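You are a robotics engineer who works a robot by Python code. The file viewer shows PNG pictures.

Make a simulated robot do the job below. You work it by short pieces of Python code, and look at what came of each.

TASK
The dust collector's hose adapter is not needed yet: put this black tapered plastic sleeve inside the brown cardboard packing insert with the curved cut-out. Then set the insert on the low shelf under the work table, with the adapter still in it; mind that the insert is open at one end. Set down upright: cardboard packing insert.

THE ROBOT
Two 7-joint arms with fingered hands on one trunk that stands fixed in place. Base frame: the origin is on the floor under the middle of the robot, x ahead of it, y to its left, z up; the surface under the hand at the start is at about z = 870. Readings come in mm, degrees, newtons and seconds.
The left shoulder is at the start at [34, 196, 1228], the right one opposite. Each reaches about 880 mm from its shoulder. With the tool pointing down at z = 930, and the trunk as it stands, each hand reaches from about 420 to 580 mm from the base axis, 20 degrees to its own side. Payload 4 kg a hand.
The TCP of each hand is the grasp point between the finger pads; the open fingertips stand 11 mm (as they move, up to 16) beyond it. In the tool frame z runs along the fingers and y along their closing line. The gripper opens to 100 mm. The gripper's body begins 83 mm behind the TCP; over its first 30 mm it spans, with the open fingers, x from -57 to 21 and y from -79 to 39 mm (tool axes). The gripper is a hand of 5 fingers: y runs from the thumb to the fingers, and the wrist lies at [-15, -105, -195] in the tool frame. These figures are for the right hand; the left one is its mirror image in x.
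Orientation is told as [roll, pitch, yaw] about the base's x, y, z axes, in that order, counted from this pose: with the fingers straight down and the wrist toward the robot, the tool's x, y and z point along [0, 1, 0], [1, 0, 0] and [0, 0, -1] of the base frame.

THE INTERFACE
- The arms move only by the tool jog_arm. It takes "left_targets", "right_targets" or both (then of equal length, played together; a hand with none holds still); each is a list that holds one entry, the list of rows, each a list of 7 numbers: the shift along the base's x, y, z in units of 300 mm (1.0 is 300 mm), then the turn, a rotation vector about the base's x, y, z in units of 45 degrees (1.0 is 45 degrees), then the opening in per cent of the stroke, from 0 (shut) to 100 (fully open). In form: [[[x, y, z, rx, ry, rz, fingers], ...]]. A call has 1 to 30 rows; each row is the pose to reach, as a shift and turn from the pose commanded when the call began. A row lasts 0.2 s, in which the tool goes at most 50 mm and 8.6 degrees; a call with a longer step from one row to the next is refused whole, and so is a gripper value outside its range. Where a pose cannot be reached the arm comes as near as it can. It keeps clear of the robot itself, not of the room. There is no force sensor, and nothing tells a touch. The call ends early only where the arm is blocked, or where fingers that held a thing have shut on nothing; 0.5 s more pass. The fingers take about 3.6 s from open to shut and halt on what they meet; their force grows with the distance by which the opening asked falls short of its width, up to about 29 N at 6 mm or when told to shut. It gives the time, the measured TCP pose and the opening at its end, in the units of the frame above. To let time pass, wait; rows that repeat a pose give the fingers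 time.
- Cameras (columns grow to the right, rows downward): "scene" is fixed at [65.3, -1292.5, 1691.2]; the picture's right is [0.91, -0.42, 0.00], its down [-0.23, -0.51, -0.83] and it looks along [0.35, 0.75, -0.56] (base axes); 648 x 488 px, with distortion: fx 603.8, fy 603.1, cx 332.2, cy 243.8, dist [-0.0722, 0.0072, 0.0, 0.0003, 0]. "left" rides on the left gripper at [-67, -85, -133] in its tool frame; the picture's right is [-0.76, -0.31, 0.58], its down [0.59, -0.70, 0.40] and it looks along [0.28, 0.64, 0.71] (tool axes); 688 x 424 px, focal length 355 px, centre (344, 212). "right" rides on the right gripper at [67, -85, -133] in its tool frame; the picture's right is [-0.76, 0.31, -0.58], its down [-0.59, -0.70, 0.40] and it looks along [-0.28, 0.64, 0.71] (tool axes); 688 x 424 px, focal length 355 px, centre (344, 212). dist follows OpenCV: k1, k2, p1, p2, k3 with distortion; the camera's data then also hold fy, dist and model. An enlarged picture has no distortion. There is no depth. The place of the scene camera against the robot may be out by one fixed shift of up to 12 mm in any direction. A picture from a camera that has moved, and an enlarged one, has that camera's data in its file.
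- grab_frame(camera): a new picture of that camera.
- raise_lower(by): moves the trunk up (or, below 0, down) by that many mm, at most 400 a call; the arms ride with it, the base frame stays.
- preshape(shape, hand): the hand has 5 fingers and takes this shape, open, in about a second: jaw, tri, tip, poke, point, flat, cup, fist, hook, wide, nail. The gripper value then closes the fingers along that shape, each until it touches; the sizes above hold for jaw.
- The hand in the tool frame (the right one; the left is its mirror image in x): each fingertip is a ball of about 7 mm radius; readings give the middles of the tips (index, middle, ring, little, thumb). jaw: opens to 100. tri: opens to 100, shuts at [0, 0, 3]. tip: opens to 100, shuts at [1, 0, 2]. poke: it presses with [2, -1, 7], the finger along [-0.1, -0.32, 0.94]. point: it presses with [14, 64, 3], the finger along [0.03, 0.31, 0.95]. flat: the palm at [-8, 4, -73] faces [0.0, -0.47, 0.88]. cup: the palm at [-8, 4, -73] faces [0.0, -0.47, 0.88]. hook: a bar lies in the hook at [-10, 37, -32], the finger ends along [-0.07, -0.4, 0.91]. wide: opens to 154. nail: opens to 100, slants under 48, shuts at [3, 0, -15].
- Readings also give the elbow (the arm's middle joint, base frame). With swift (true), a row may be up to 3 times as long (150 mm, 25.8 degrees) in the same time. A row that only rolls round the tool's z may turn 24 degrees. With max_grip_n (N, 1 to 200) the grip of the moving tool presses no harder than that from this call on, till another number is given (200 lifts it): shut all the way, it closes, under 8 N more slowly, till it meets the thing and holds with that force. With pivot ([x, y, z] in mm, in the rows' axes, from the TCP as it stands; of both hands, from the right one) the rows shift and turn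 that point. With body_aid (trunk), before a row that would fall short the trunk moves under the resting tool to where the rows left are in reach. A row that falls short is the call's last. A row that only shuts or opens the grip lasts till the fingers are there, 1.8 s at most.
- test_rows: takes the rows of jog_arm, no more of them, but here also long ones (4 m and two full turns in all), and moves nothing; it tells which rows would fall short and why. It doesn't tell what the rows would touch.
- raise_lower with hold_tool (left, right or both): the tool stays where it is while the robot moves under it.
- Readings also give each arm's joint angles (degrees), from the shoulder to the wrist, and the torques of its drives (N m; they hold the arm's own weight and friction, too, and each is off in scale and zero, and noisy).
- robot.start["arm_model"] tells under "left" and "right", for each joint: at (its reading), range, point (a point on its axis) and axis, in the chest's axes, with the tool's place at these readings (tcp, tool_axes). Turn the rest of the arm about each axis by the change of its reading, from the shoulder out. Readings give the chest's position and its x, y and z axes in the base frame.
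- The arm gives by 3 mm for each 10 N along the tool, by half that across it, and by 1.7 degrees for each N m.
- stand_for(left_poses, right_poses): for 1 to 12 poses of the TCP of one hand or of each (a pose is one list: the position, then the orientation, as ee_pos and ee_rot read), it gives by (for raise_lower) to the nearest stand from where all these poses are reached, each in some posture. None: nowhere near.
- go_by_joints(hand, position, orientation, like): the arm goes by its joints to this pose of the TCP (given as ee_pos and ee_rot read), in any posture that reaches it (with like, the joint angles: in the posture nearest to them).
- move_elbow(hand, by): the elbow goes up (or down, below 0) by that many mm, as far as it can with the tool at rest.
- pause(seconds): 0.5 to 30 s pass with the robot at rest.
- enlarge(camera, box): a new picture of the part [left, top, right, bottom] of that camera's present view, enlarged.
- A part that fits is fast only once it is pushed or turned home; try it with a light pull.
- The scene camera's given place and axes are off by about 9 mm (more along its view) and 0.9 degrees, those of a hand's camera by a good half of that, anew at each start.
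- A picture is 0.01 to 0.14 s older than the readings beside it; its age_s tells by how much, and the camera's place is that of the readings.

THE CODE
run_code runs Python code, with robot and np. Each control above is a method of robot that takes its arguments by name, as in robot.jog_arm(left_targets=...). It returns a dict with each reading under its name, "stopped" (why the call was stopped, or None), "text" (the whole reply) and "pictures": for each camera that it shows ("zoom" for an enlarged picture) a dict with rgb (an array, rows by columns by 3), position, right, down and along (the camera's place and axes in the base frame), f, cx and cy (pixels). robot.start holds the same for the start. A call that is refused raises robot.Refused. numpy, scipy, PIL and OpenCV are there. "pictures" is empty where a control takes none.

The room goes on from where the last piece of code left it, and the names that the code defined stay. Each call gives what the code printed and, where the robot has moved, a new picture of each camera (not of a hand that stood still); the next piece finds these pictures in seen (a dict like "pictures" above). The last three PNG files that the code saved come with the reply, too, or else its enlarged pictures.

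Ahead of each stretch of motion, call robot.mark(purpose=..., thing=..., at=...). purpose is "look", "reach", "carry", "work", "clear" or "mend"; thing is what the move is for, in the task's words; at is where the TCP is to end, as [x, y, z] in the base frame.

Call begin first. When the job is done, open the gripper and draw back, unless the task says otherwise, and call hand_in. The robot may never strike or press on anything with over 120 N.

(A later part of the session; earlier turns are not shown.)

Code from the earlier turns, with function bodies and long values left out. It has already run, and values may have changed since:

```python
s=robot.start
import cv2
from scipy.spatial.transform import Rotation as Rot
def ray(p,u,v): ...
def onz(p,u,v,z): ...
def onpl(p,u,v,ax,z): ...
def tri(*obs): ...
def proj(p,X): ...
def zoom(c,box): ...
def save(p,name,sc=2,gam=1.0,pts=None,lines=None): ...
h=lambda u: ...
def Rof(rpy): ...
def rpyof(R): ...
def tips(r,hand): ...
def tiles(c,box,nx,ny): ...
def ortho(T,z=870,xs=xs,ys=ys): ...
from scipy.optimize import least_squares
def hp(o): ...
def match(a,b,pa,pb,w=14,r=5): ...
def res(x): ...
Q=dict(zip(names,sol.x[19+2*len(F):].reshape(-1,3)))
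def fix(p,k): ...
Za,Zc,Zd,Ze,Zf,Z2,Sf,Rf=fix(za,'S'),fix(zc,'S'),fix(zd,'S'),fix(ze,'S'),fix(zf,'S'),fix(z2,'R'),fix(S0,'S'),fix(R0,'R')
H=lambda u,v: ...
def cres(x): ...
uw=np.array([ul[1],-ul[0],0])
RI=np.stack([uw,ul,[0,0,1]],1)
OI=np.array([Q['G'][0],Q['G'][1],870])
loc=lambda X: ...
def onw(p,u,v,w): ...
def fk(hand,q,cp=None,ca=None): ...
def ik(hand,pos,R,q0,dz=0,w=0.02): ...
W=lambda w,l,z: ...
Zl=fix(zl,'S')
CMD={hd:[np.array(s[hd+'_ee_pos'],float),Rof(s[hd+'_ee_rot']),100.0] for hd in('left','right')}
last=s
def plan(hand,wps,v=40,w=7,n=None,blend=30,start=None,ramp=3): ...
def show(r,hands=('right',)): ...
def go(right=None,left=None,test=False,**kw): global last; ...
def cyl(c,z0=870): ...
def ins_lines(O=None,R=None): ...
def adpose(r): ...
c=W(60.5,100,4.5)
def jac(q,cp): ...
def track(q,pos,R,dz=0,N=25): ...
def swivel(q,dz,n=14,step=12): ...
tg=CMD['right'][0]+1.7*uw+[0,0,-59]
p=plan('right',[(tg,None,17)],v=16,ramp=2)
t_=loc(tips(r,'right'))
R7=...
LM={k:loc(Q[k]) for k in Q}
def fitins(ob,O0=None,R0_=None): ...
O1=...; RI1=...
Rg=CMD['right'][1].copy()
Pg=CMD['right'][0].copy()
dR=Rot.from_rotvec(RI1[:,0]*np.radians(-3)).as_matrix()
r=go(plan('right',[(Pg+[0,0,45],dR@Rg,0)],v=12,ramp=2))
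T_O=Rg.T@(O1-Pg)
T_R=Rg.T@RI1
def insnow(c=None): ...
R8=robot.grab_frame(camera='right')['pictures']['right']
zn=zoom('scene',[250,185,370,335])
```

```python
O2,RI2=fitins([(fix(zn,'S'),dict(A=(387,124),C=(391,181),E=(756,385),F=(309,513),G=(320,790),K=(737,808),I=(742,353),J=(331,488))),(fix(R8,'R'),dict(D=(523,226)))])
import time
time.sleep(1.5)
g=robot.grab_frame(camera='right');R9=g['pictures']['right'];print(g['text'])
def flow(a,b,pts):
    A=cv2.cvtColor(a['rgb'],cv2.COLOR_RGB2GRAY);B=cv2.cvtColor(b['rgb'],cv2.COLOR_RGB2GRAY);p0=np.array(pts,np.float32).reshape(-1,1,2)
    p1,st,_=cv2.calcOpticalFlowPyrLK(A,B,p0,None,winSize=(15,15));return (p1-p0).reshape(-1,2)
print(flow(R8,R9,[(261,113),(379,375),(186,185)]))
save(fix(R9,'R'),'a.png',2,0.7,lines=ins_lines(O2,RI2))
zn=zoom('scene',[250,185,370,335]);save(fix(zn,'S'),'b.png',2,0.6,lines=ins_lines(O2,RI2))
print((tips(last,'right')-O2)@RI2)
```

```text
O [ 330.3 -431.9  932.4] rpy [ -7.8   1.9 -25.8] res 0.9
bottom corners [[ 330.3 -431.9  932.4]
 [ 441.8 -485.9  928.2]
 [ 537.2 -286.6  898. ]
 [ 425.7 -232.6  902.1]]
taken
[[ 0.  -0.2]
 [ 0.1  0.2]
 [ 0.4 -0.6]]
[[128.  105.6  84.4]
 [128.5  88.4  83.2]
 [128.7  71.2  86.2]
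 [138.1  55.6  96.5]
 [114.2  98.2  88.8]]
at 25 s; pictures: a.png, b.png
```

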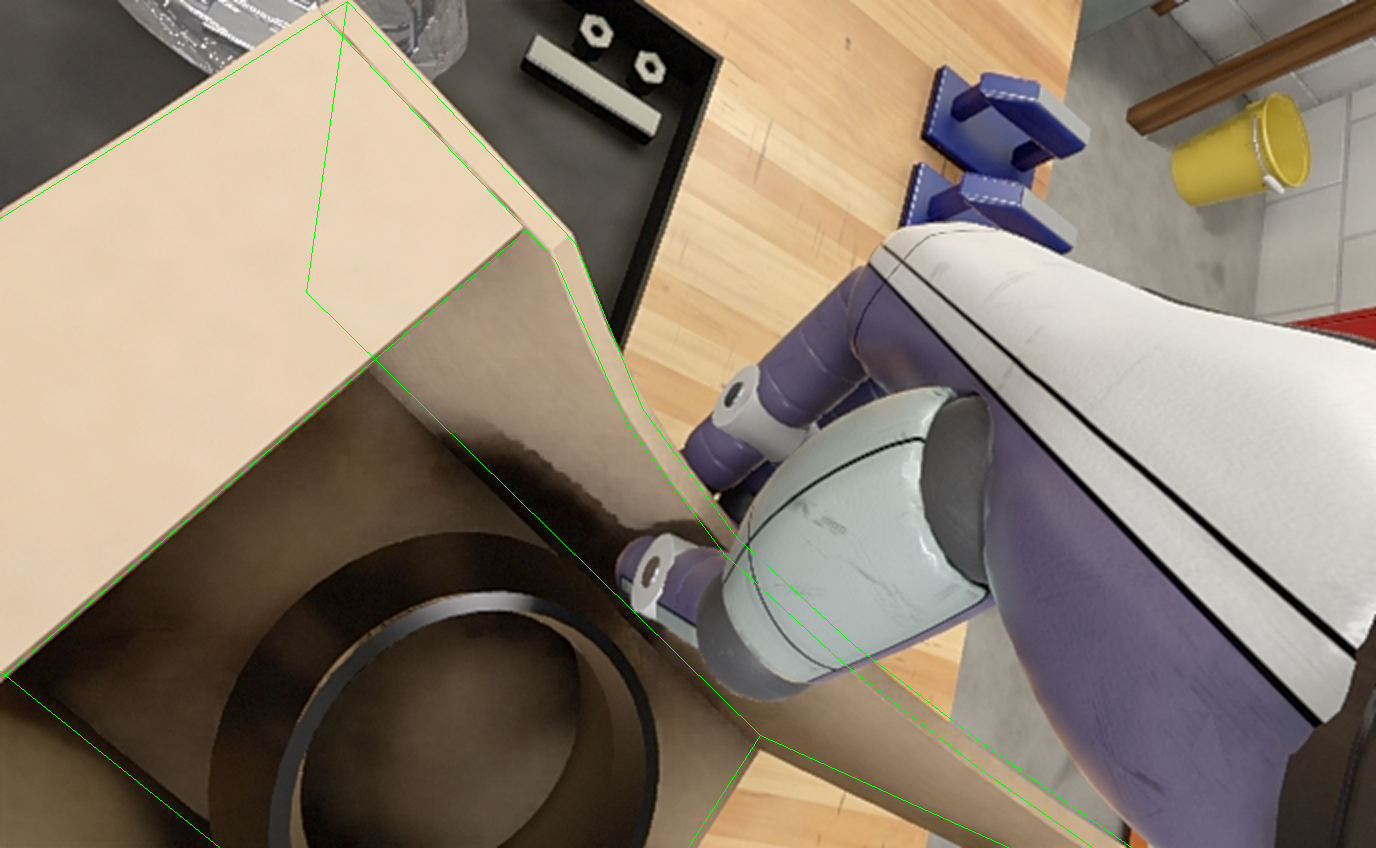

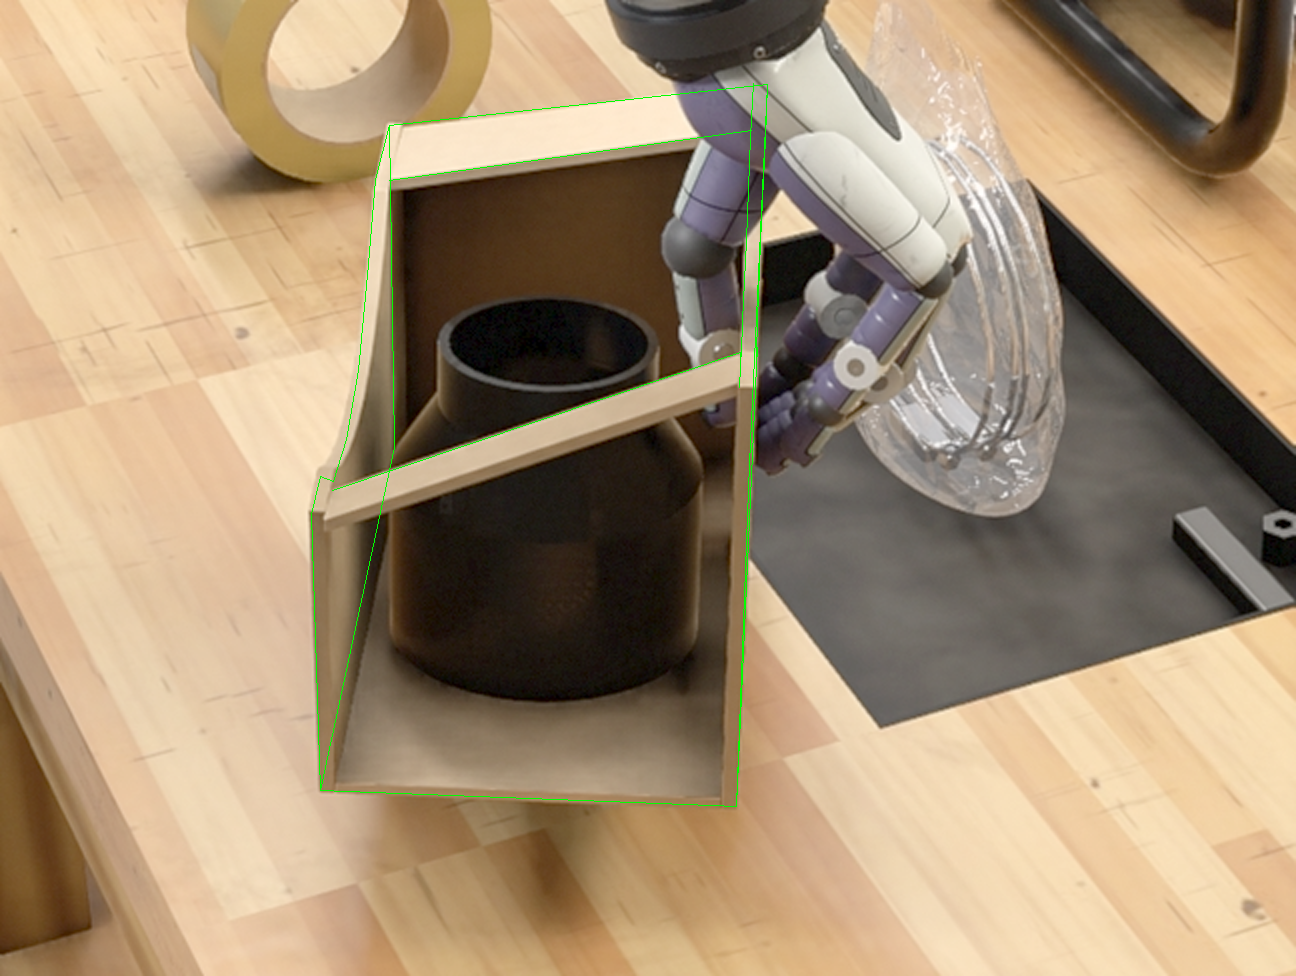

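```python
Pc,Rc=CMD['right'][0],CMD['right'][1]
T_O=Rc.T@(O2-Pc);T_R=Rc.T@RI2
def handR(rpy):return Rot.from_euler('xyz',rpy,degrees=True).as_matrix()@T_R.T
for uv in[(503,872),(475,912),(468,712),(437,690),(190,970)]:print('base',onz(Zl,*H(*uv),205),onz(Zl,*H(*uv),230))
Rb=handR([-6,1,-5]);print(rpyof(Rb))
q=np.array(last['right_joint angles'])
for nm,p_,r_,dz in[('back',[185,-530,1008],Rb,0),('down',[190,-440,400],Rb,-400),('d2',[255,-345,375],Rb,-400),('in',[510,-320,365],Rb,-400),('set',[510,-320,318],handR([0,0,-5]),-400)]:
    q,pts,_=track(q,p_,r_,dz);O_,R_=insnow([np.array(p_,float),r_]);L=np.vstack(ins_lines(O_,R_))
    print(nm,q,'elb',pts[3],pts[4],'wr',pts[5],'ins',L.min(0),L.max(0))
pb=plan('right',[([340,-455,1015],handR([-6.5,1.5,-15]),0),([185,-530,1008],Rb,0)],v=28,w=4,ramp=4)
go(pb,test=True)
# where the scene camera sees the shelf
save(Sf,'a.png',2,0.7,pts=[[x,y,232] for x in(311,390,510) for y in(-440,-320,-200,-100,0)])
```

```text
base [ 117.8 -128.   205. ] [ 117.1 -147.7  230. ]
base [  82.2 -163.   205. ] [  82.  -182.2  230. ]
base [128.2  98.7 205. ] [127.2  75.1 230. ]
base [102.6 145.8 205. ] [102.1 121.4 230. ]
base [-180.8 -112.8  205. ] [-176.5 -132.8  230. ]
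[-1.5 19.   5.1]
back [ 45.7 134.  -74.2 123.6 113.1 -39.4 -20.8] elb [-109.5 -463.1 1392.6] [ -26.8 -508.8 1344.6] wr [ 150.2 -543.1 1226.9] ins [  51.4 -642.5  908.5] [ 196.  -404.5 1084.4]
down [  48.1  106.5 -102.   126.3   38.9  -25.9   44.9] elb [ -20.5 -533.6  871.7] [  38.8 -527.2  784.2] wr [ 155.2 -453.1  618.9] ins [  56.4 -552.5  300.5] [ 201.  -314.5  476.4]
d2 [  53.3   88.8 -102.2  128.8   30.5  -43.7   61.6] elb [  57.6 -538.6  799.5] [ 118.  -496.6  723.3] wr [ 220.3 -358.1  593.9] ins [ 121.4 -457.5  275.5] [ 266.  -219.5  451.4]
in [ 66.8  56.3 -94.5  86.3  63.4 -48.8  35.2] elb [ 226.1 -464.8  731.9] [ 315.3 -440.5  680.1] wr [ 475.2 -333.1  583.9] ins [ 376.4 -432.5  265.5] [ 521.  -194.5  441.4]
set [ 61.2  54.2 -94.1  78.4  69.6 -37.8  28.5] elb [ 224.  -456.9  708.7] [ 310.  -443.3  648.4] wr [ 469.5 -355.4  533.4] ins [ 377.2 -439.8  231.1] [ 521.4 -184.9  383.1]
every row is in reach
right fingertips at the last pose, as now bent (base frame): [[189.0, -522.0, 1005.0], [188.0, -539.0, 1005.0], [187.0, -557.0, 1010.0], [195.0, -572.0, 1022.0], [175.0, -529.0, 1010.0]]
at 25 s; pictures: scene, a.png
```

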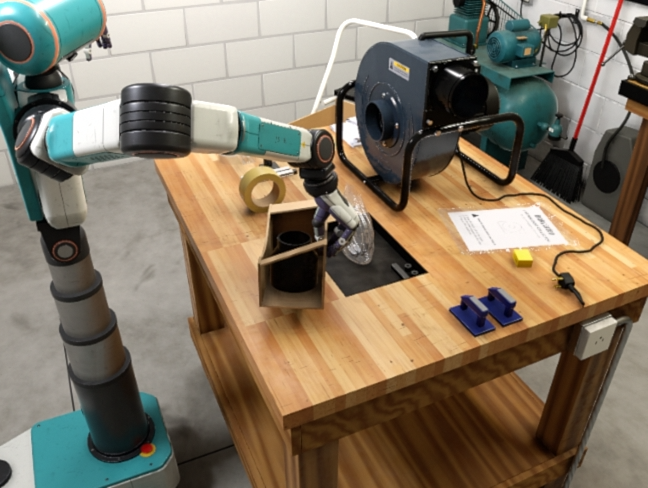

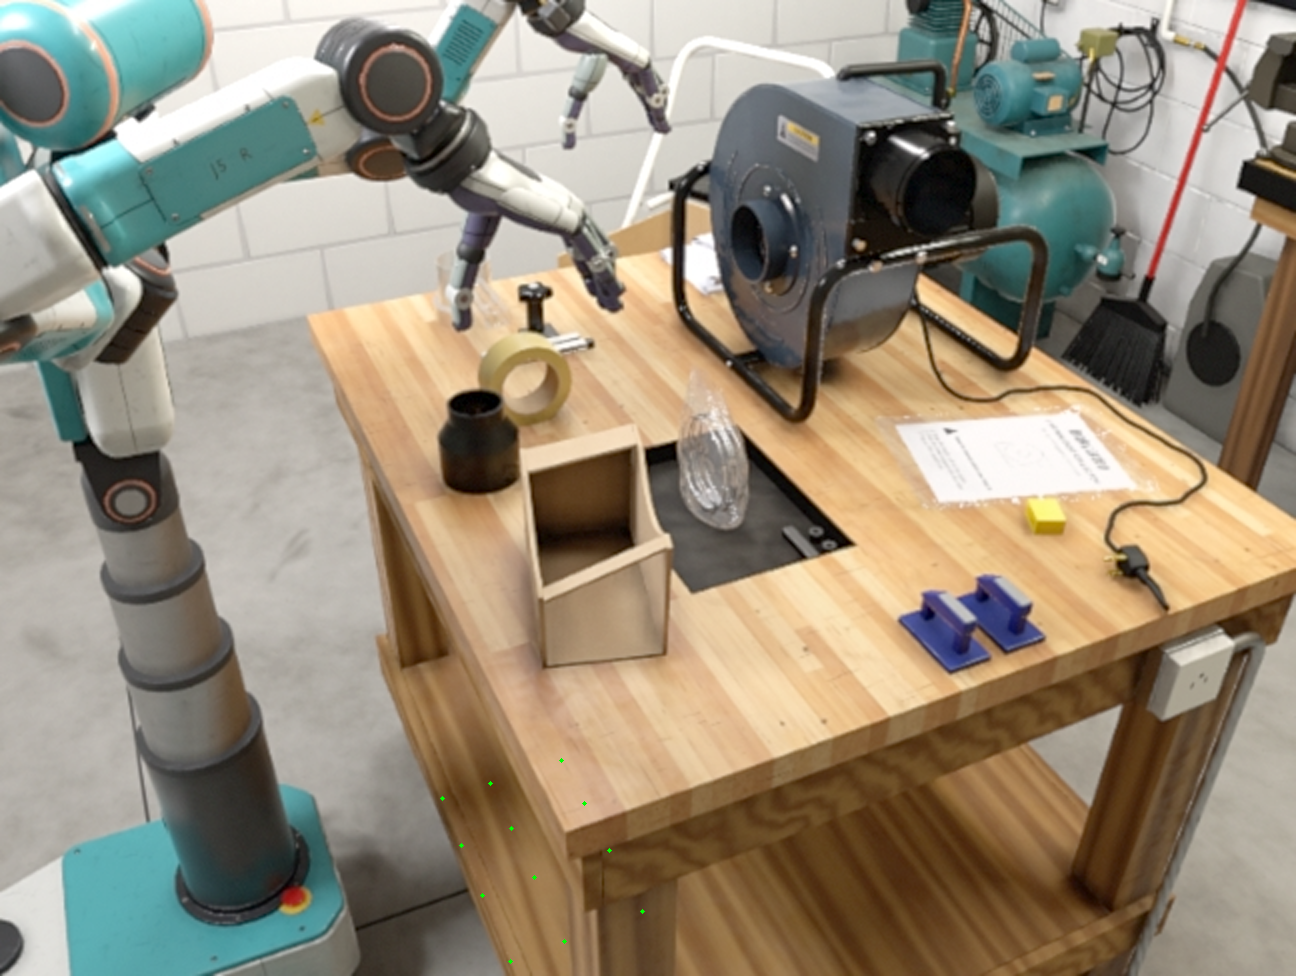

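```python
r=go(pb)
R10=robot.grab_frame(camera='right')['pictures']['right']
print(flow(R9,R10,[(261,113),(379,375),(186,185)]))
save(fix(R10,'R'),'a.png',2,0.7,lines=ins_lines(*insnow()))
zn=zoom('scene',[90,130,300,390]);save(fix(zn,'S'),'b.png',2,0.7,pts=tips(r,'right'),lines=ins_lines(*insnow()))
print(r['left_ee_pos'],r['left_elbow'],fk('left',r['left_joint angles'])[2])
```

```text
t 28.3 stopped None
  right ee_pos [182.4, -528.7, 1008.8]
  right ee_rot [-1.3, 19.1, 5.0]
  right width 0.0
  right fingertips [[6.7, 7.0, 1.9], [-10.0, 4.6, 2.8], [-27.9, 0.9, 0.0], [-42.9, 3.2, -13.2], [0.5, -8.5, 2.2]]
  right joint angles [46.9, 134.2, -74.6, 123.9, 112.6, -40.3, -20.6]
  right joint torques [-0.83, 7.62, 5.14, -1.71, 0.17, 0.28, -0.09]
  right elbow [-111.2, -462.3, 1391.3]
  chest [13.1, -0.0, 1229.0] [-426.0, 321.0] [[0.999, 0.0, -0.0457], [0.0, 1.0, 0.0001], [0.0457, -0.0001, 0.999]]
[[ 275.8 -138.8]
 [   0.2   -0.7]
 [  77.9  -62.8]]
[200.7, 569.8, 1180.0] [-153.4, 485.9, 1221.8] [[  33.   125.3 1228. ]
 [  33.   196.3 1227.9]
 [ -28.4  278.6 1220.6]
 [-151.8  487.  1219.6]
 [ -64.2  508.7 1275. ]
 [ 125.9  492.8 1375.1]
 [ 144.8  520.  1331.1]]
at 28 s; pictures: scene, right, a.png, b.png
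```

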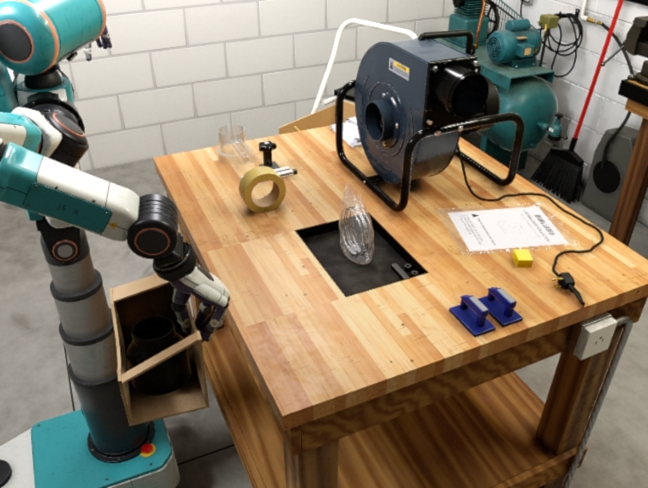

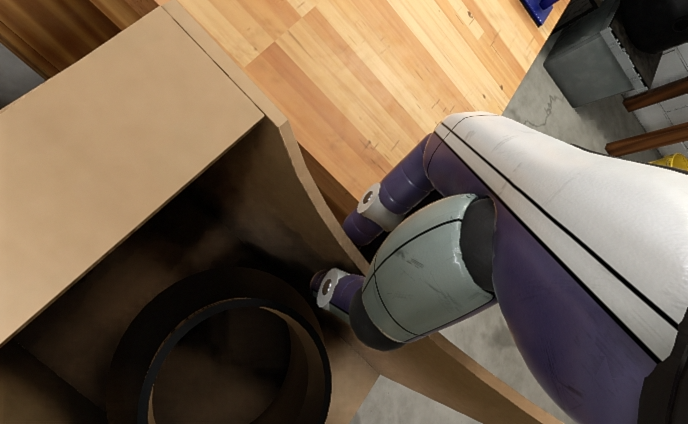

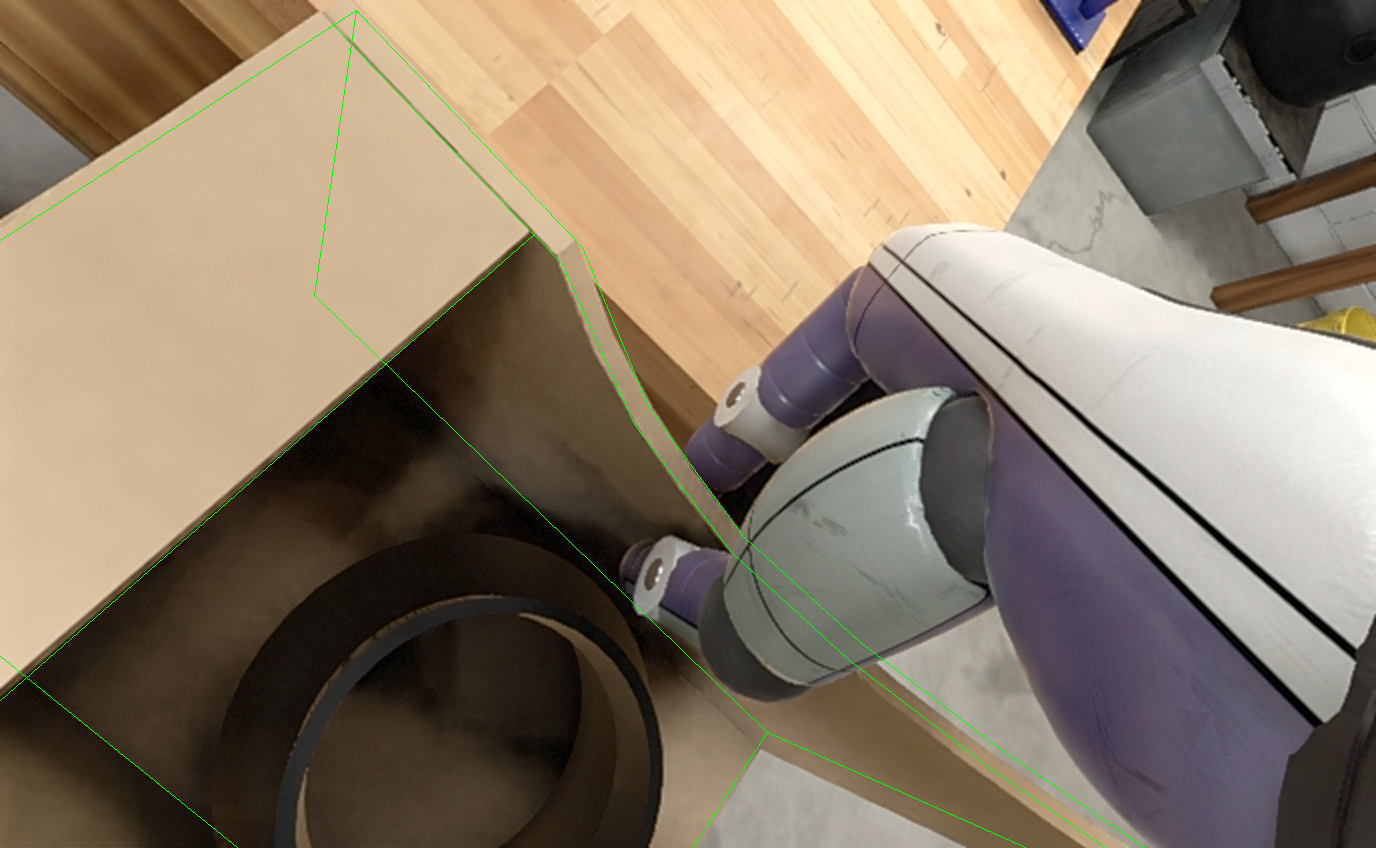

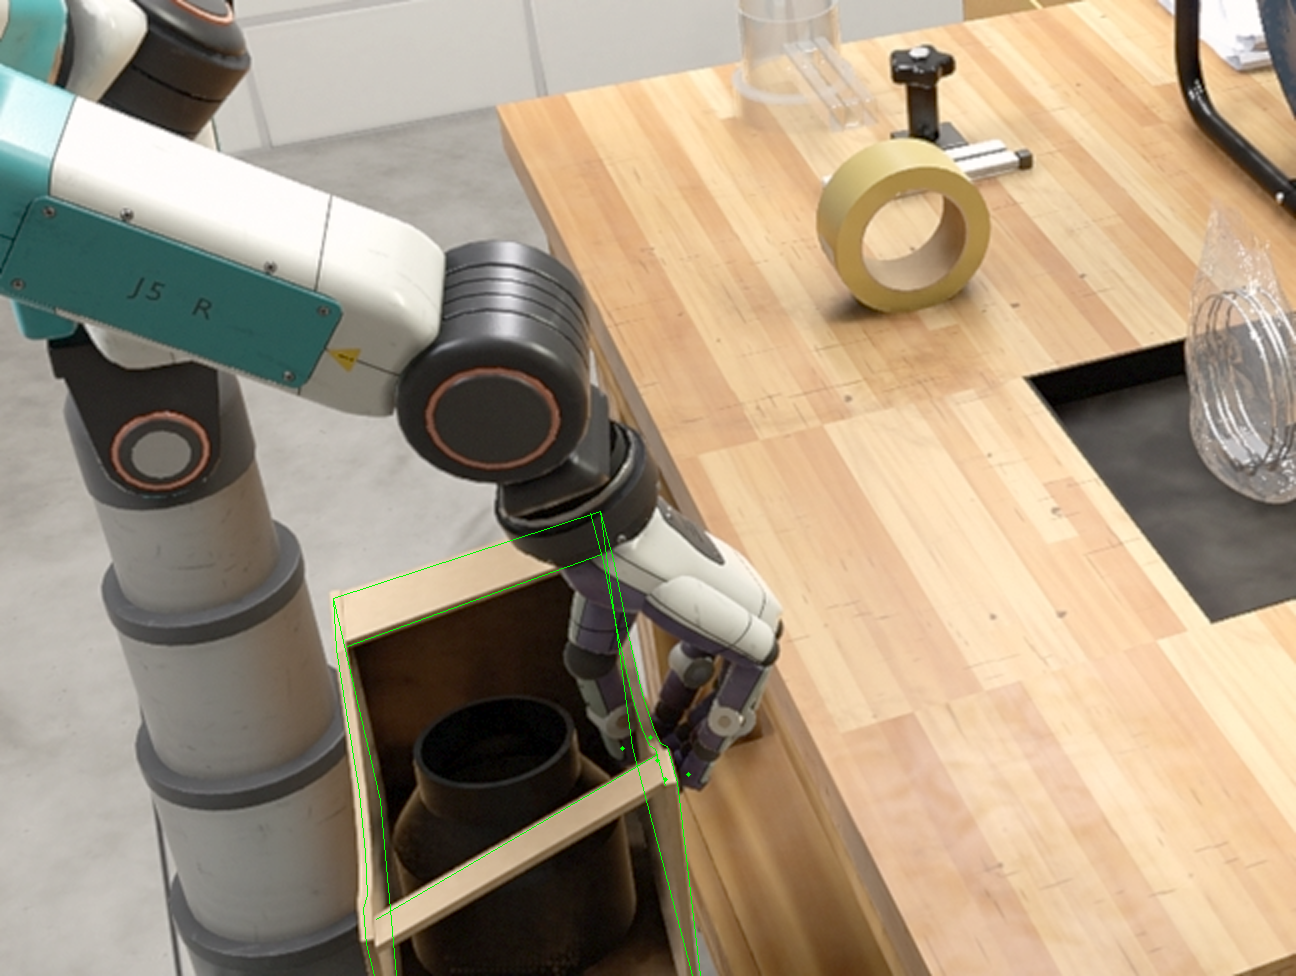

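```python
r=robot.raise_lower(by=-400);last=r;show(r,('right','left'))
dzT=r['chest position'][2]-1228.8;print(dzT)
CMD['right'][0]=CMD['right'][0]+[0,0,round(dzT)];CMD['left'][0]=CMD['left'][0]+[0,0,round(dzT)]
BOX=[([290,-650,830],[1250,444,870]),([309,-632,718],[331,424,830]),([329,-614,0],[420,-524,830]),([309,-632,718],[1230,-610,830])]
def clr(q,dz):
    pts=fk('right',q,np.array(s['chest position'])+[0,0,dz])[2];m=1e9
    for a,b,ra,rb in((1,3,55,62),(3,4,62,52),(4,5,52,50)):
        for u in np.linspace(0,1,12):
            X=pts[a]+(pts[b]-pts[a])*u
            for lo,hi in BOX:m=min(m,np.linalg.norm(X-np.clip(X,lo,hi))-(ra+(rb-ra)*u))
    return m
def sim(q,wps,dz=-400):
    out=[]
    for p_,r_ in wps:
        q,pts,Qs=track(q,p_,r_,dz,N=10);out.append(round(min(clr(a,dz) for a in Qs)))
    return out,q,pts[3]
q0=np.array(r['right_joint angles'])
for yy in(-340,-280,-200):
  for yaw in(-20,-5,10):
    for xx in(490,):
        Rm=handR([-6,1,yaw])
        print(yy,yaw,xx,sim(q0,[([190,-440,390],Rb),([255,-345,360],Rb),([xx,yy,350],Rm),([xx,yy,318],handR([0,0,yaw]))]))
qa=track(track(q0,[190,-440,390],Rb,-400)[0],[280,-340,360],Rb,-400)[0];print(qa)
for a,b in swivel(qa,-400,6,20):print(a,b[3],sim(a,[([505,-310,355],Rb),([505,-310,318],handR([0,0,-5]))]))
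R11=robot.grab_frame(camera='right')['pictures']['right']
save(fix(R11,'R'),'a.png',2,0.7,lines=ins_lines(*insnow())+[np.array([[x,-600,232],[x,-400,232],[x,-200,232]]) for x in(311,331)])
```

```text
t 32.3 stopped None
  right ee_pos [183.2, -530.0, 723.6]
  right ee_rot [-1.4, 19.0, 5.1]
  right width 0.0
  right fingertips [[7.2, 7.1, 2.3], [-10.0, 4.6, 2.8], [-28.1, 2.1, 0.1], [-42.9, 3.2, -13.2], [-0.4, -8.0, 1.6]]
  right joint angles [63.5, 144.7, -83.6, 127.0, 119.9, -38.2, -35.4]
  right joint torques [-2.62, 7.32, 4.5, -1.47, 0.11, 0.31, -0.1]
  right elbow [-83.0, -423.3, 1120.2]
  left ee_pos [200.3, 570.5, 895.0]
  left ee_rot [-0.1, -0.1, 54.9]
  left width 99.5
  left fingertips [[-6.9, 55.3, 0.1], [11.5, 57.3, 4.4], [28.4, 57.8, -0.1], [42.9, 53.3, -20.8], [-0.2, -58.0, 2.8]]
  left joint angles [111.3, 140.4, -59.1, 130.2, 83.6, -91.3, 41.8]
  left joint torques [-7.8, -4.26, 6.11, -0.89, -0.48, 0.69, -0.24]
  left elbow [-143.3, 432.1, 937.2]
  chest [85.6, -0.2, 944.7] [-140.0, 607.0] [[0.9589, 0.0, -0.2838], [0.0, 1.0, 0.0002], [0.2838, -0.0002, 0.9589]]
-284.0999999999999
-340 -20 490 ([131, 102, -31, -29], array([  69. ,   57.5, -108.1,   84.1,   60.7,  -34.8,   56.2]), array([ 220.4, -470.2,  735.8]))
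-340 -5 490 ([131, 102, -35, -33], array([  70.6,   56.9, -110.2,   81.3,   73.4,  -30.5,   31.2]), array([ 224.9, -468.1,  739. ]))
-340 10 490 ([131, 102, -39, -38], array([  71. ,   55.9, -110.4,   77.8,   88.8,  -29.9,    3.1]), array([ 229.9, -464.2,  738.4]))
-280 -20 490 ([131, 102, -37, -35], array([  68.2,   53.3, -106.7,   88.6,   52.7,  -40.3,   67.3]), array([ 237.3, -453.9,  725.7]))
-280 -5 490 ([131, 102, -41, -39], array([  70.2,   53. , -109.2,   86.2,   62.3,  -34.5,   45.7]), array([ 241.3, -452.8,  731.1]))
-280 10 490 ([131, 102, -46, -44], array([  71.9,   52. , -111.4,   83.1,   76. ,  -31.1,   20.1]), array([ 247.5, -449.2,  735. ]))
-200 -20 490 ([131, 102, -45, -43], array([  67. ,   45.8, -104.8,   91.5,   46.4,  -47.7,   77.7]), array([ 264.3, -421.7,  708.5]))
-200 -5 490 ([131, 102, -50, -48], array([  68.9,   45.9, -107.1,   89.6,   53.1,  -41.1,   59. ]), array([ 267.2, -422.4,  715.4]))
-200 10 490 ([131, 102, -55, -54], array([  71.2,   45.2, -110. ,   87. ,   63.6,  -35.7,   37.2]), array([ 273.1, -419.6,  722.5]))
[  66.7   83.5 -115.1  124.3   31.7  -43.2   63.2]
[  53.1   84.  -100.6  124.3   32.4  -44.1   61.1] [  80.1 -534.3  781.9] ([-19, -17], array([ 61. ,  54.3, -94.2,  80.5,  67.1, -38.2,  31.7]), array([ 223.3, -457.2,  708.3]))
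[ 39.4  84.1 -86.1 124.3  33.  -44.9  59.3] [  73.9 -534.3  776.7] ([6, 8], array([ 51.6,  54. , -79.6,  80.5,  63.3, -43.7,  27.9]), array([ 206.9, -456.3,  683.9]))
[ 25.8  83.8 -71.7 124.3  33.6 -45.8  57.5] [  67.7 -534.2  771.2] ([30, 32], array([ 42.8,  52.4, -65.6,  80.5,  59.5, -48.9,  24. ]), array([ 191.9, -451.1,  659.3]))
[ 12.2  83.  -57.2 124.3  34.2 -46.8  55.3] [  60.4 -533.7  764.8] ([52, 55], array([ 35.4,  49.6, -53. ,  80.5,  55.5, -53.8,  19.9]), array([ 178.8, -441.8,  635.4]))
[ -1.   81.5 -42.6 124.3  35.  -48.2  52.6] [  50.9 -532.5  755.9] ([69, 68], array([ 29.9,  46.3, -42.6,  80.5,  51.7, -58.1,  16.1]), array([ 168.4, -429.8,  614.1]))
[-13.4  78.5 -28.1 124.3  36.  -50.5  48.3] [  36.  -529.5  741.3] ([78, 78], array([ 26.3,  43.1, -35. ,  80.5,  48.5, -61.5,  12.9]), array([ 161.3, -417.9,  597.6]))
at 32 s; pictures: scene, right, left, a.png
```

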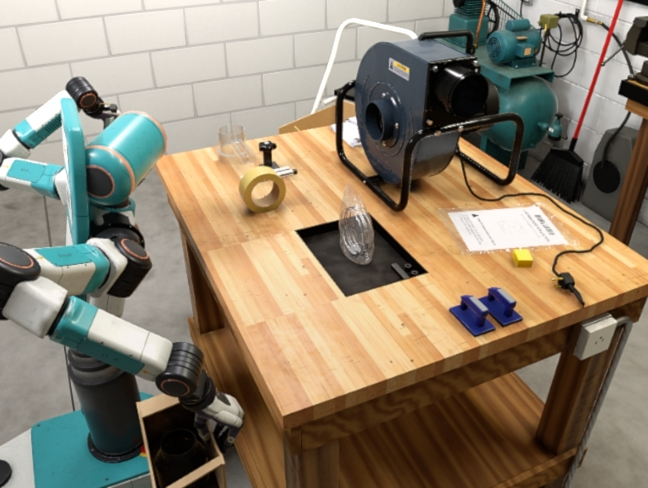

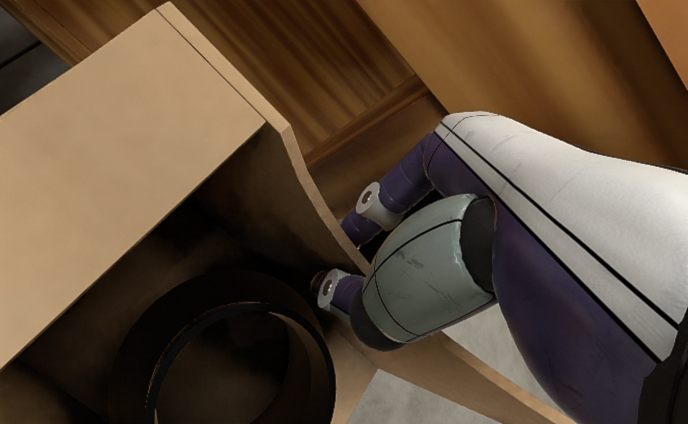

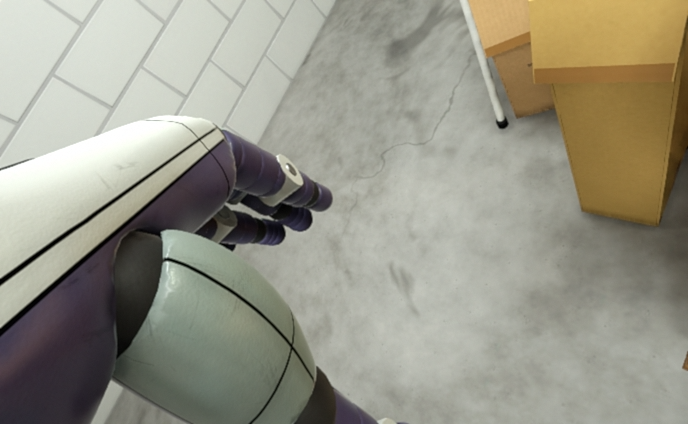

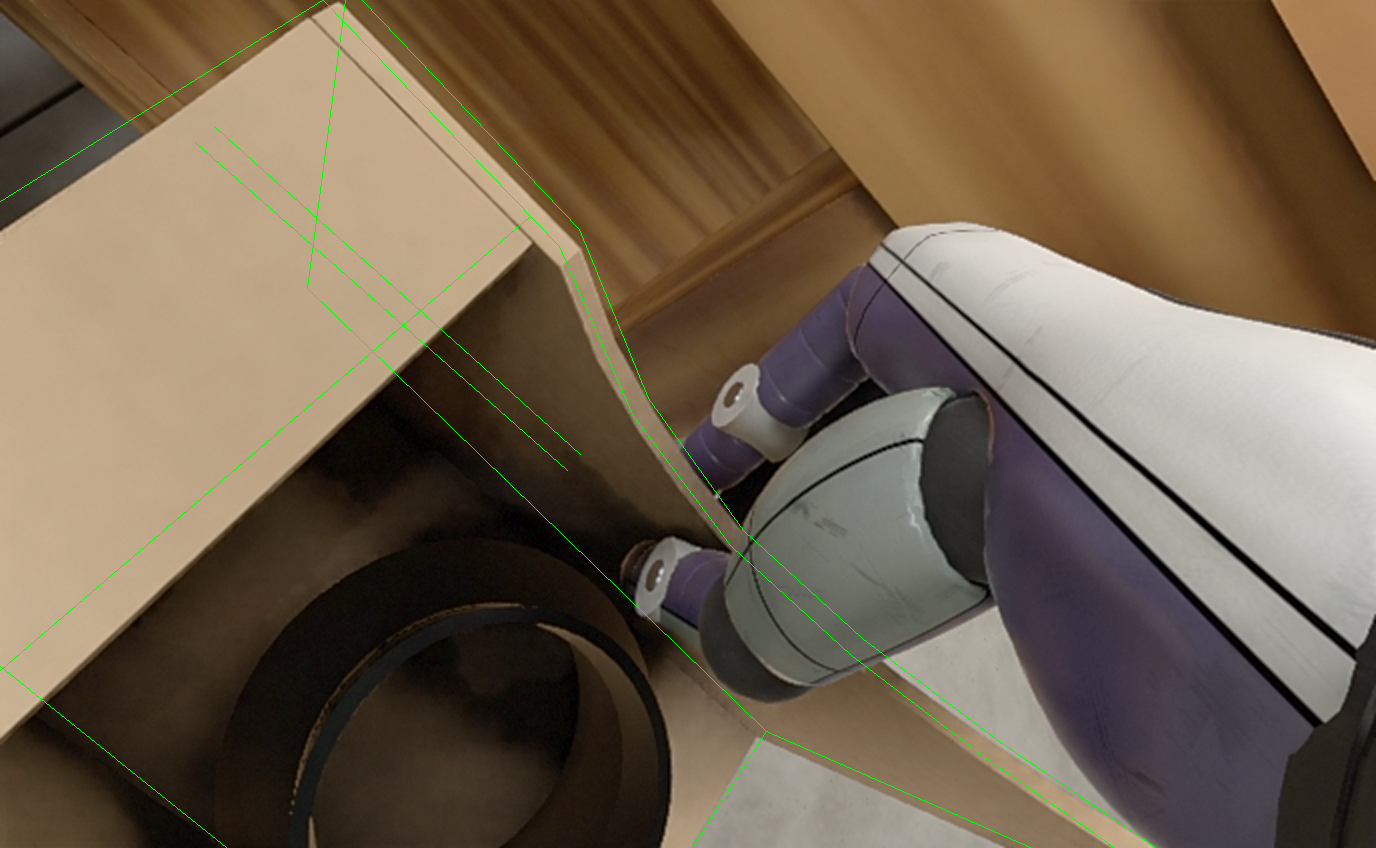

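```python
print(last['text'][:400]);print(last['text'][-500:])
CP=np.array(last['chest position']);CA=np.array(last['chest axes'])
fk0=fk
def fk(hand,q,cp=None,ca=None):return fk0(hand,q,CP,CA)
q0=np.array(last['right_joint angles']);print(fk('right',q0)[0],last['right_ee_pos'])
def simv(q,wps):
    for p_,r_ in wps:
        q,pts,Qs=track(q,p_,r_,0,N=12);print('   ',p_,q,'elb',pts[3],'clr',round(min(clr(a,0) for a in Qs)))
    return q
for mid in([[195,-470,480],[260,-350,365]],[[190,-530,400],[260,-350,365]],[[195,-420,520],[330,-340,365]]):
    print(mid)
    qa=simv(q0,[(m,Rb) for m in mid])
    for a,b in swivel(qa,0,10,20):print(a,b[3],sim(a,[([490,-320,355],Rb),([490,-320,318],handR([0,0,-5]))]))
zn=zoom('scene',[0,60,300,380]);save(fix(zn,'S'),'b.png',2,0.7,pts=fk('right',q0)[2])
zo=zoom('scene',[110,340,270,488]);save(fix(zo,'S'),'a.png',2,0.7,lines=ins_lines(*insnow()))
```

```text
time_s: 32.3
left_ee_pos: [200.3, 570.5, 895.0]
left_ee_rot: [-0.1, -0.1, 54.9]
left_width: 99.5
left_shape: jaw
left_fingertips: [[-6.9, 55.3, 0.1], [11.5, 57.3, 4.4], [28.4, 57.8, -0.1], [42.9, 53.3, -20.8], [-0.2, -58.0, 2.8]]
left_joint angles: [111.3, 140.4, -59.1, 130.2, 83.6, -91.3, 41.8]
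left_joint torques: [-7.8, -4.26, 6.11, -0.89, -0.48, 0.69, -0.24]
left_elbow: [-143.3, 432.1, 937.2]
r
s: [[7.2, 7.1, 2.3], [-10.0, 4.6, 2.8], [-28.1, 2.1, 0.1], [-42.9, 3.2, -13.2], [-0.4, -8.0, 1.6]]
right_joint angles: [63.5, 144.7, -83.6, 127.0, 119.9, -38.2, -35.4]
right_joint torques: [-2.62, 7.32, 4.5, -1.47, 0.11, 0.31, -0.1]
right_elbow: [-83.0, -423.3, 1120.2]
right hand out of reach, approached as far as the arm can: row 1
trunk travel left (down, up): [-140.0, 607.0]
chest position: [85.6, -0.2, 944.7]
chest axes: [[0.9589, 0.0, -0.2838], [0.0, 1.0, 0.0002], [0.2838, -0.0002, 0.9589]]
[ 183.6 -529.7  725.5] [183.2, -530.0, 723.6]
[[195, -470, 480], [260, -350, 365]]
    [195, -470, 480] [  81.6  112.7 -127.8  121.    37.5  -18.7   34.3] elb [  -3.7 -522.   968.9] clr 86
    [260, -350, 365] [  80.6   71.5 -143.5  114.    -9.8  -36.8  106.9] elb [ 206.9 -516.   862.5] clr 20
[  69.7   74.9 -129.7  114.    -6.   -36.1   98.7] [ 182.6 -521.4  856.7] ([-62, -62], array([  81.9,   46.8, -132.9,   76.5,   36.2,  -12.7,   79.8]), array([ 324.3, -431.1,  816.1]))
[  57.7   76.8 -115.5  114.    -3.1  -35.8   92.4] [ 163.9 -524.   851.6] ([-60, -60], array([  75.2,   50.1, -120.4,   76.5,   46.3,  -16.6,   61.9]), array([ 301.7, -442.7,  801.4]))
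[  45.1   77.7 -101.2  114.    -0.5  -35.7   87. ] [ 148.3 -525.1  846.8] ([-57, -57], array([  65.8,   52.5, -104.6,   76.5,   51.1,  -21.8,   48.3]), array([ 275.6, -450.6,  782.4]))
[ 32.4  77.9 -86.8 114.    1.8 -35.7  82.1] [ 133.9 -525.4  842.1] ([-54, -53], array([ 56.1,  53.2, -88.8,  76.5,  52.3, -26.8,  38.6]), array([ 251.4, -452.8,  762.7]))
[ 19.7  77.4 -72.4 114.    4.2 -35.9  77. ] [ 119.4 -524.8  836.8] ([-32, -30], array([ 47.1,  52.4, -74.2,  76.5,  51.7, -31.5,  31.2]), array([ 229.9, -450.2,  743.4]))
[  7.3  76.1 -58.  114.    6.9 -36.2  71.4] [ 103.2 -523.1  830.5] ([-10, -9], array([ 39.4,  50.4, -61.3,  76.5,  50.3, -35.8,  24.9]), array([ 211.1, -443.8,  725. ]))
[ -4.3  73.6 -43.9 114.   10.1 -36.8  64.4] [  83.3 -519.4  822. ] ([9, 11], array([ 33.5,  47.8, -50.4,  76.5,  48.5, -39.7,  19.5]), array([ 195.4, -434.6,  708. ]))
[-14.4  69.4 -30.6 114.   14.1 -38.   55.3] [  57.5 -511.9  809.8] ([26, 27], array([ 29. ,  44.8, -41.4,  76.5,  46.6, -43.1,  14.8]), array([ 182.7, -423.8,  692.9]))
[-21.7  62.9 -18.7 114.   18.7 -40.2  43.7] [  25.2 -497.3  791.9] ([39, 41], array([ 25.6,  41.6, -33.6,  76.5,  44.4, -46.2,  10.4]), array([ 172.1, -411.5,  679.1]))
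[-25.7  54.3  -8.8 114.   23.1 -43.6  30.4] [ -10.3 -472.2  768. ] ([52, 54], array([ 22.8,  37.7, -25.8,  76.5,  41.9, -49.5,   5.7]), array([ 162.3, -395.8,  664.6]))
[[190, -530, 400], [260, -350, 365]]
    [190, -530, 400] [  78.6   96.8 -137.8   99.3   85.9   -4.9   -6.8] elb [  75.6 -539.4  929.2] clr 89
    [260, -350, 365] [  78.2   72.5 -140.4  114.    -8.9  -36.6  104.9] elb [ 200.7 -517.6  861.1] clr 26
[  67.    75.4 -126.5  114.    -5.3  -36.    97.2] [ 177.9 -522.2  855.5] ([-62, -62], array([  80.7,   47.5, -130.5,   76.5,   38.9,  -13.4,   75.5]), array([ 319.7, -433.7,  813.3]))
[  54.9   77.  -112.3  114.    -2.4  -35.8   91.1] [ 160.1 -524.4  850.5] ([-59, -59], array([  73.2,   50.8, -116.9,   76.5,   47.9,  -17.8,   58.4]), array([ 295.8, -445. ,  797.3]))
[ 42.2  77.8 -97.9 114.    0.  -35.7  85.9] [ 145.  -525.3  845.7] ([-56, -56], array([  63.6,   52.8, -100.9,   76.5,   51.6,  -23. ,   45.8]), array([ 269.9, -451.6,  777.9]))
[ 29.5  77.8 -83.5 114.    2.4 -35.8  81. ] [ 130.7 -525.3  840.9] ([-50, -48], array([ 53.9,  53.1, -85.3,  76.5,  52.2, -27.9,  36.8]), array([ 246.3, -452.6,  758.3]))
[ 16.9  77.2 -69.1 114.    4.8 -36.   75.8] [ 115.9 -524.5  835.5] ([-27, -25], array([ 45.2,  52. , -71.1,  76.5,  51.5, -32.5,  29.6]), array([ 225.4, -449.1,  739.1]))
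[  4.6  75.6 -54.8 114.    7.6 -36.3  69.9] [  99.  -522.5  828.8] ([-6, -4], array([ 37.9,  49.9, -58.6,  76.5,  50. , -36.7,  23.6]), array([ 207.3, -441.9,  720.9]))
[ -6.8  72.8 -40.8 114.   10.9 -37.1  62.5] [  78.  -518.2  819.6] ([13, 15], array([ 32.3,  47.1, -48.2,  76.5,  48.1, -40.5,  18.3]), array([ 192.2, -432.3,  704.4]))
[-16.3  68.1 -27.7 114.   15.1 -38.4  52.9] [  50.7 -509.4  806.2] ([29, 31], array([ 28.2,  44.1, -39.6,  76.5,  46.1, -43.8,  13.8]), array([ 180.2, -421.2,  689.7]))
[-22.9  61.1 -16.3 114.   19.7 -40.8  40.8] [  17.2 -492.6  787. ] ([42, 44], array([ 25. ,  40.8, -31.9,  76.5,  43.9, -46.9,   9.4]), array([ 169.8, -408.3,  675.9]))
[-26.2  52.1  -6.7 114.   24.  -44.5  27.3] [ -18.2 -464.8  761.9] ([55, 57], array([ 22.2,  36.7, -23.9,  76.5,  41.2, -50.3,   4.5]), array([ 160.2, -391.5,  661.1]))
[[195, -420, 520], [330, -340, 365]]
    [195, -420, 520] [  81.1  117.9 -124.2  133.9   33.7  -28.2   38. ] elb [ -28.2 -511.2  983.2] clr 85
    [330, -340, 365] [  84.9   66.1 -140.   109.1    4.8  -33.8   98.4] elb [ 241.7 -502.1  860. ] clr -19
[  75.    69.6 -126.8  109.1    9.3  -34.4   88.7] [ 216.2 -509.5  849.6] ([-62, -62], array([  80.5,   47.6, -130.2,   76.5,   39.2,  -13.5,   75.1]), array([ 319.3, -434. ,  813. ]))
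[  63.8   71.8 -112.9  109.1   12.8  -35.3   80.8] [ 194.9 -513.4  839.9] ([-59, -59], array([  73.5,   50.7, -117.4,   76.5,   47.7,  -17.6,   58.9]), array([ 296.6, -444.7,  797.9]))
[ 51.9  72.8 -98.6 109.1  15.7 -36.3  74.2] [ 176.3 -515.1  830.7] ([-56, -56], array([  64.2,   52.7, -101.9,   76.5,   51.5,  -22.6,   46.5]), array([ 271.4, -451.4,  779.1]))
[ 39.8  72.9 -84.2 109.1  18.1 -37.4  68. ] [ 158.7 -515.3  821.3] ([-51, -50], array([ 54.5,  53.2, -86.3,  76.5,  52.3, -27.6,  37.3]), array([ 247.7, -452.7,  759.5]))
[ 27.7  72.  -69.7 109.1  20.4 -38.7  61.9] [ 140.7 -513.8  811. ] ([-28, -26], array([ 45.4,  52.1, -71.5,  76.5,  51.5, -32.4,  29.8]), array([ 226. , -449.2,  739.7]))
[ 16.1  70.1 -55.3 109.1  22.6 -40.4  55.2] [ 120.7 -510.3  798.7] ([-4, -3], array([ 37.6,  49.7, -57.9,  76.5,  49.8, -37. ,  23.2]), array([ 206.3, -441.4,  719.9]))
[  5.4  66.5 -41.2 109.1  24.8 -42.7  47.4] [  97.  -503.   782.8] ([17, 19], array([ 31.2,  46.4, -46. ,  76.5,  47.6, -41.3,  17.2]), array([ 189.1, -429.7,  700.7]))
[ -3.5  60.8 -27.8 109.1  26.9 -46.   37.8] [  68.4 -488.8  761.1] ([36, 38], array([ 26.4,  42.4, -35.5,  76.5,  45. , -45.4,  11.5]), array([ 174.5, -414.7,  682.4]))
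[ -9.4  52.6 -15.8 109.1  28.4 -50.4  26.5] [  36.7 -463.6  733. ] ([52, 54], array([ 22.8,  37.8, -25.8,  76.5,  41.9, -49.4,   5.7]), array([ 162.4, -395.9,  664.7]))
[-12.3  42.3  -5.4 109.1  28.6 -55.7  14.2] [   8.1 -425.2  700.7] ([66, 68], array([ 20.1,  32.1, -16.2,  76.5,  38.1, -53.6,  -0.7]), array([ 152.5, -371.4,  646.7]))
at 32 s; pictures: b.png, a.png
```

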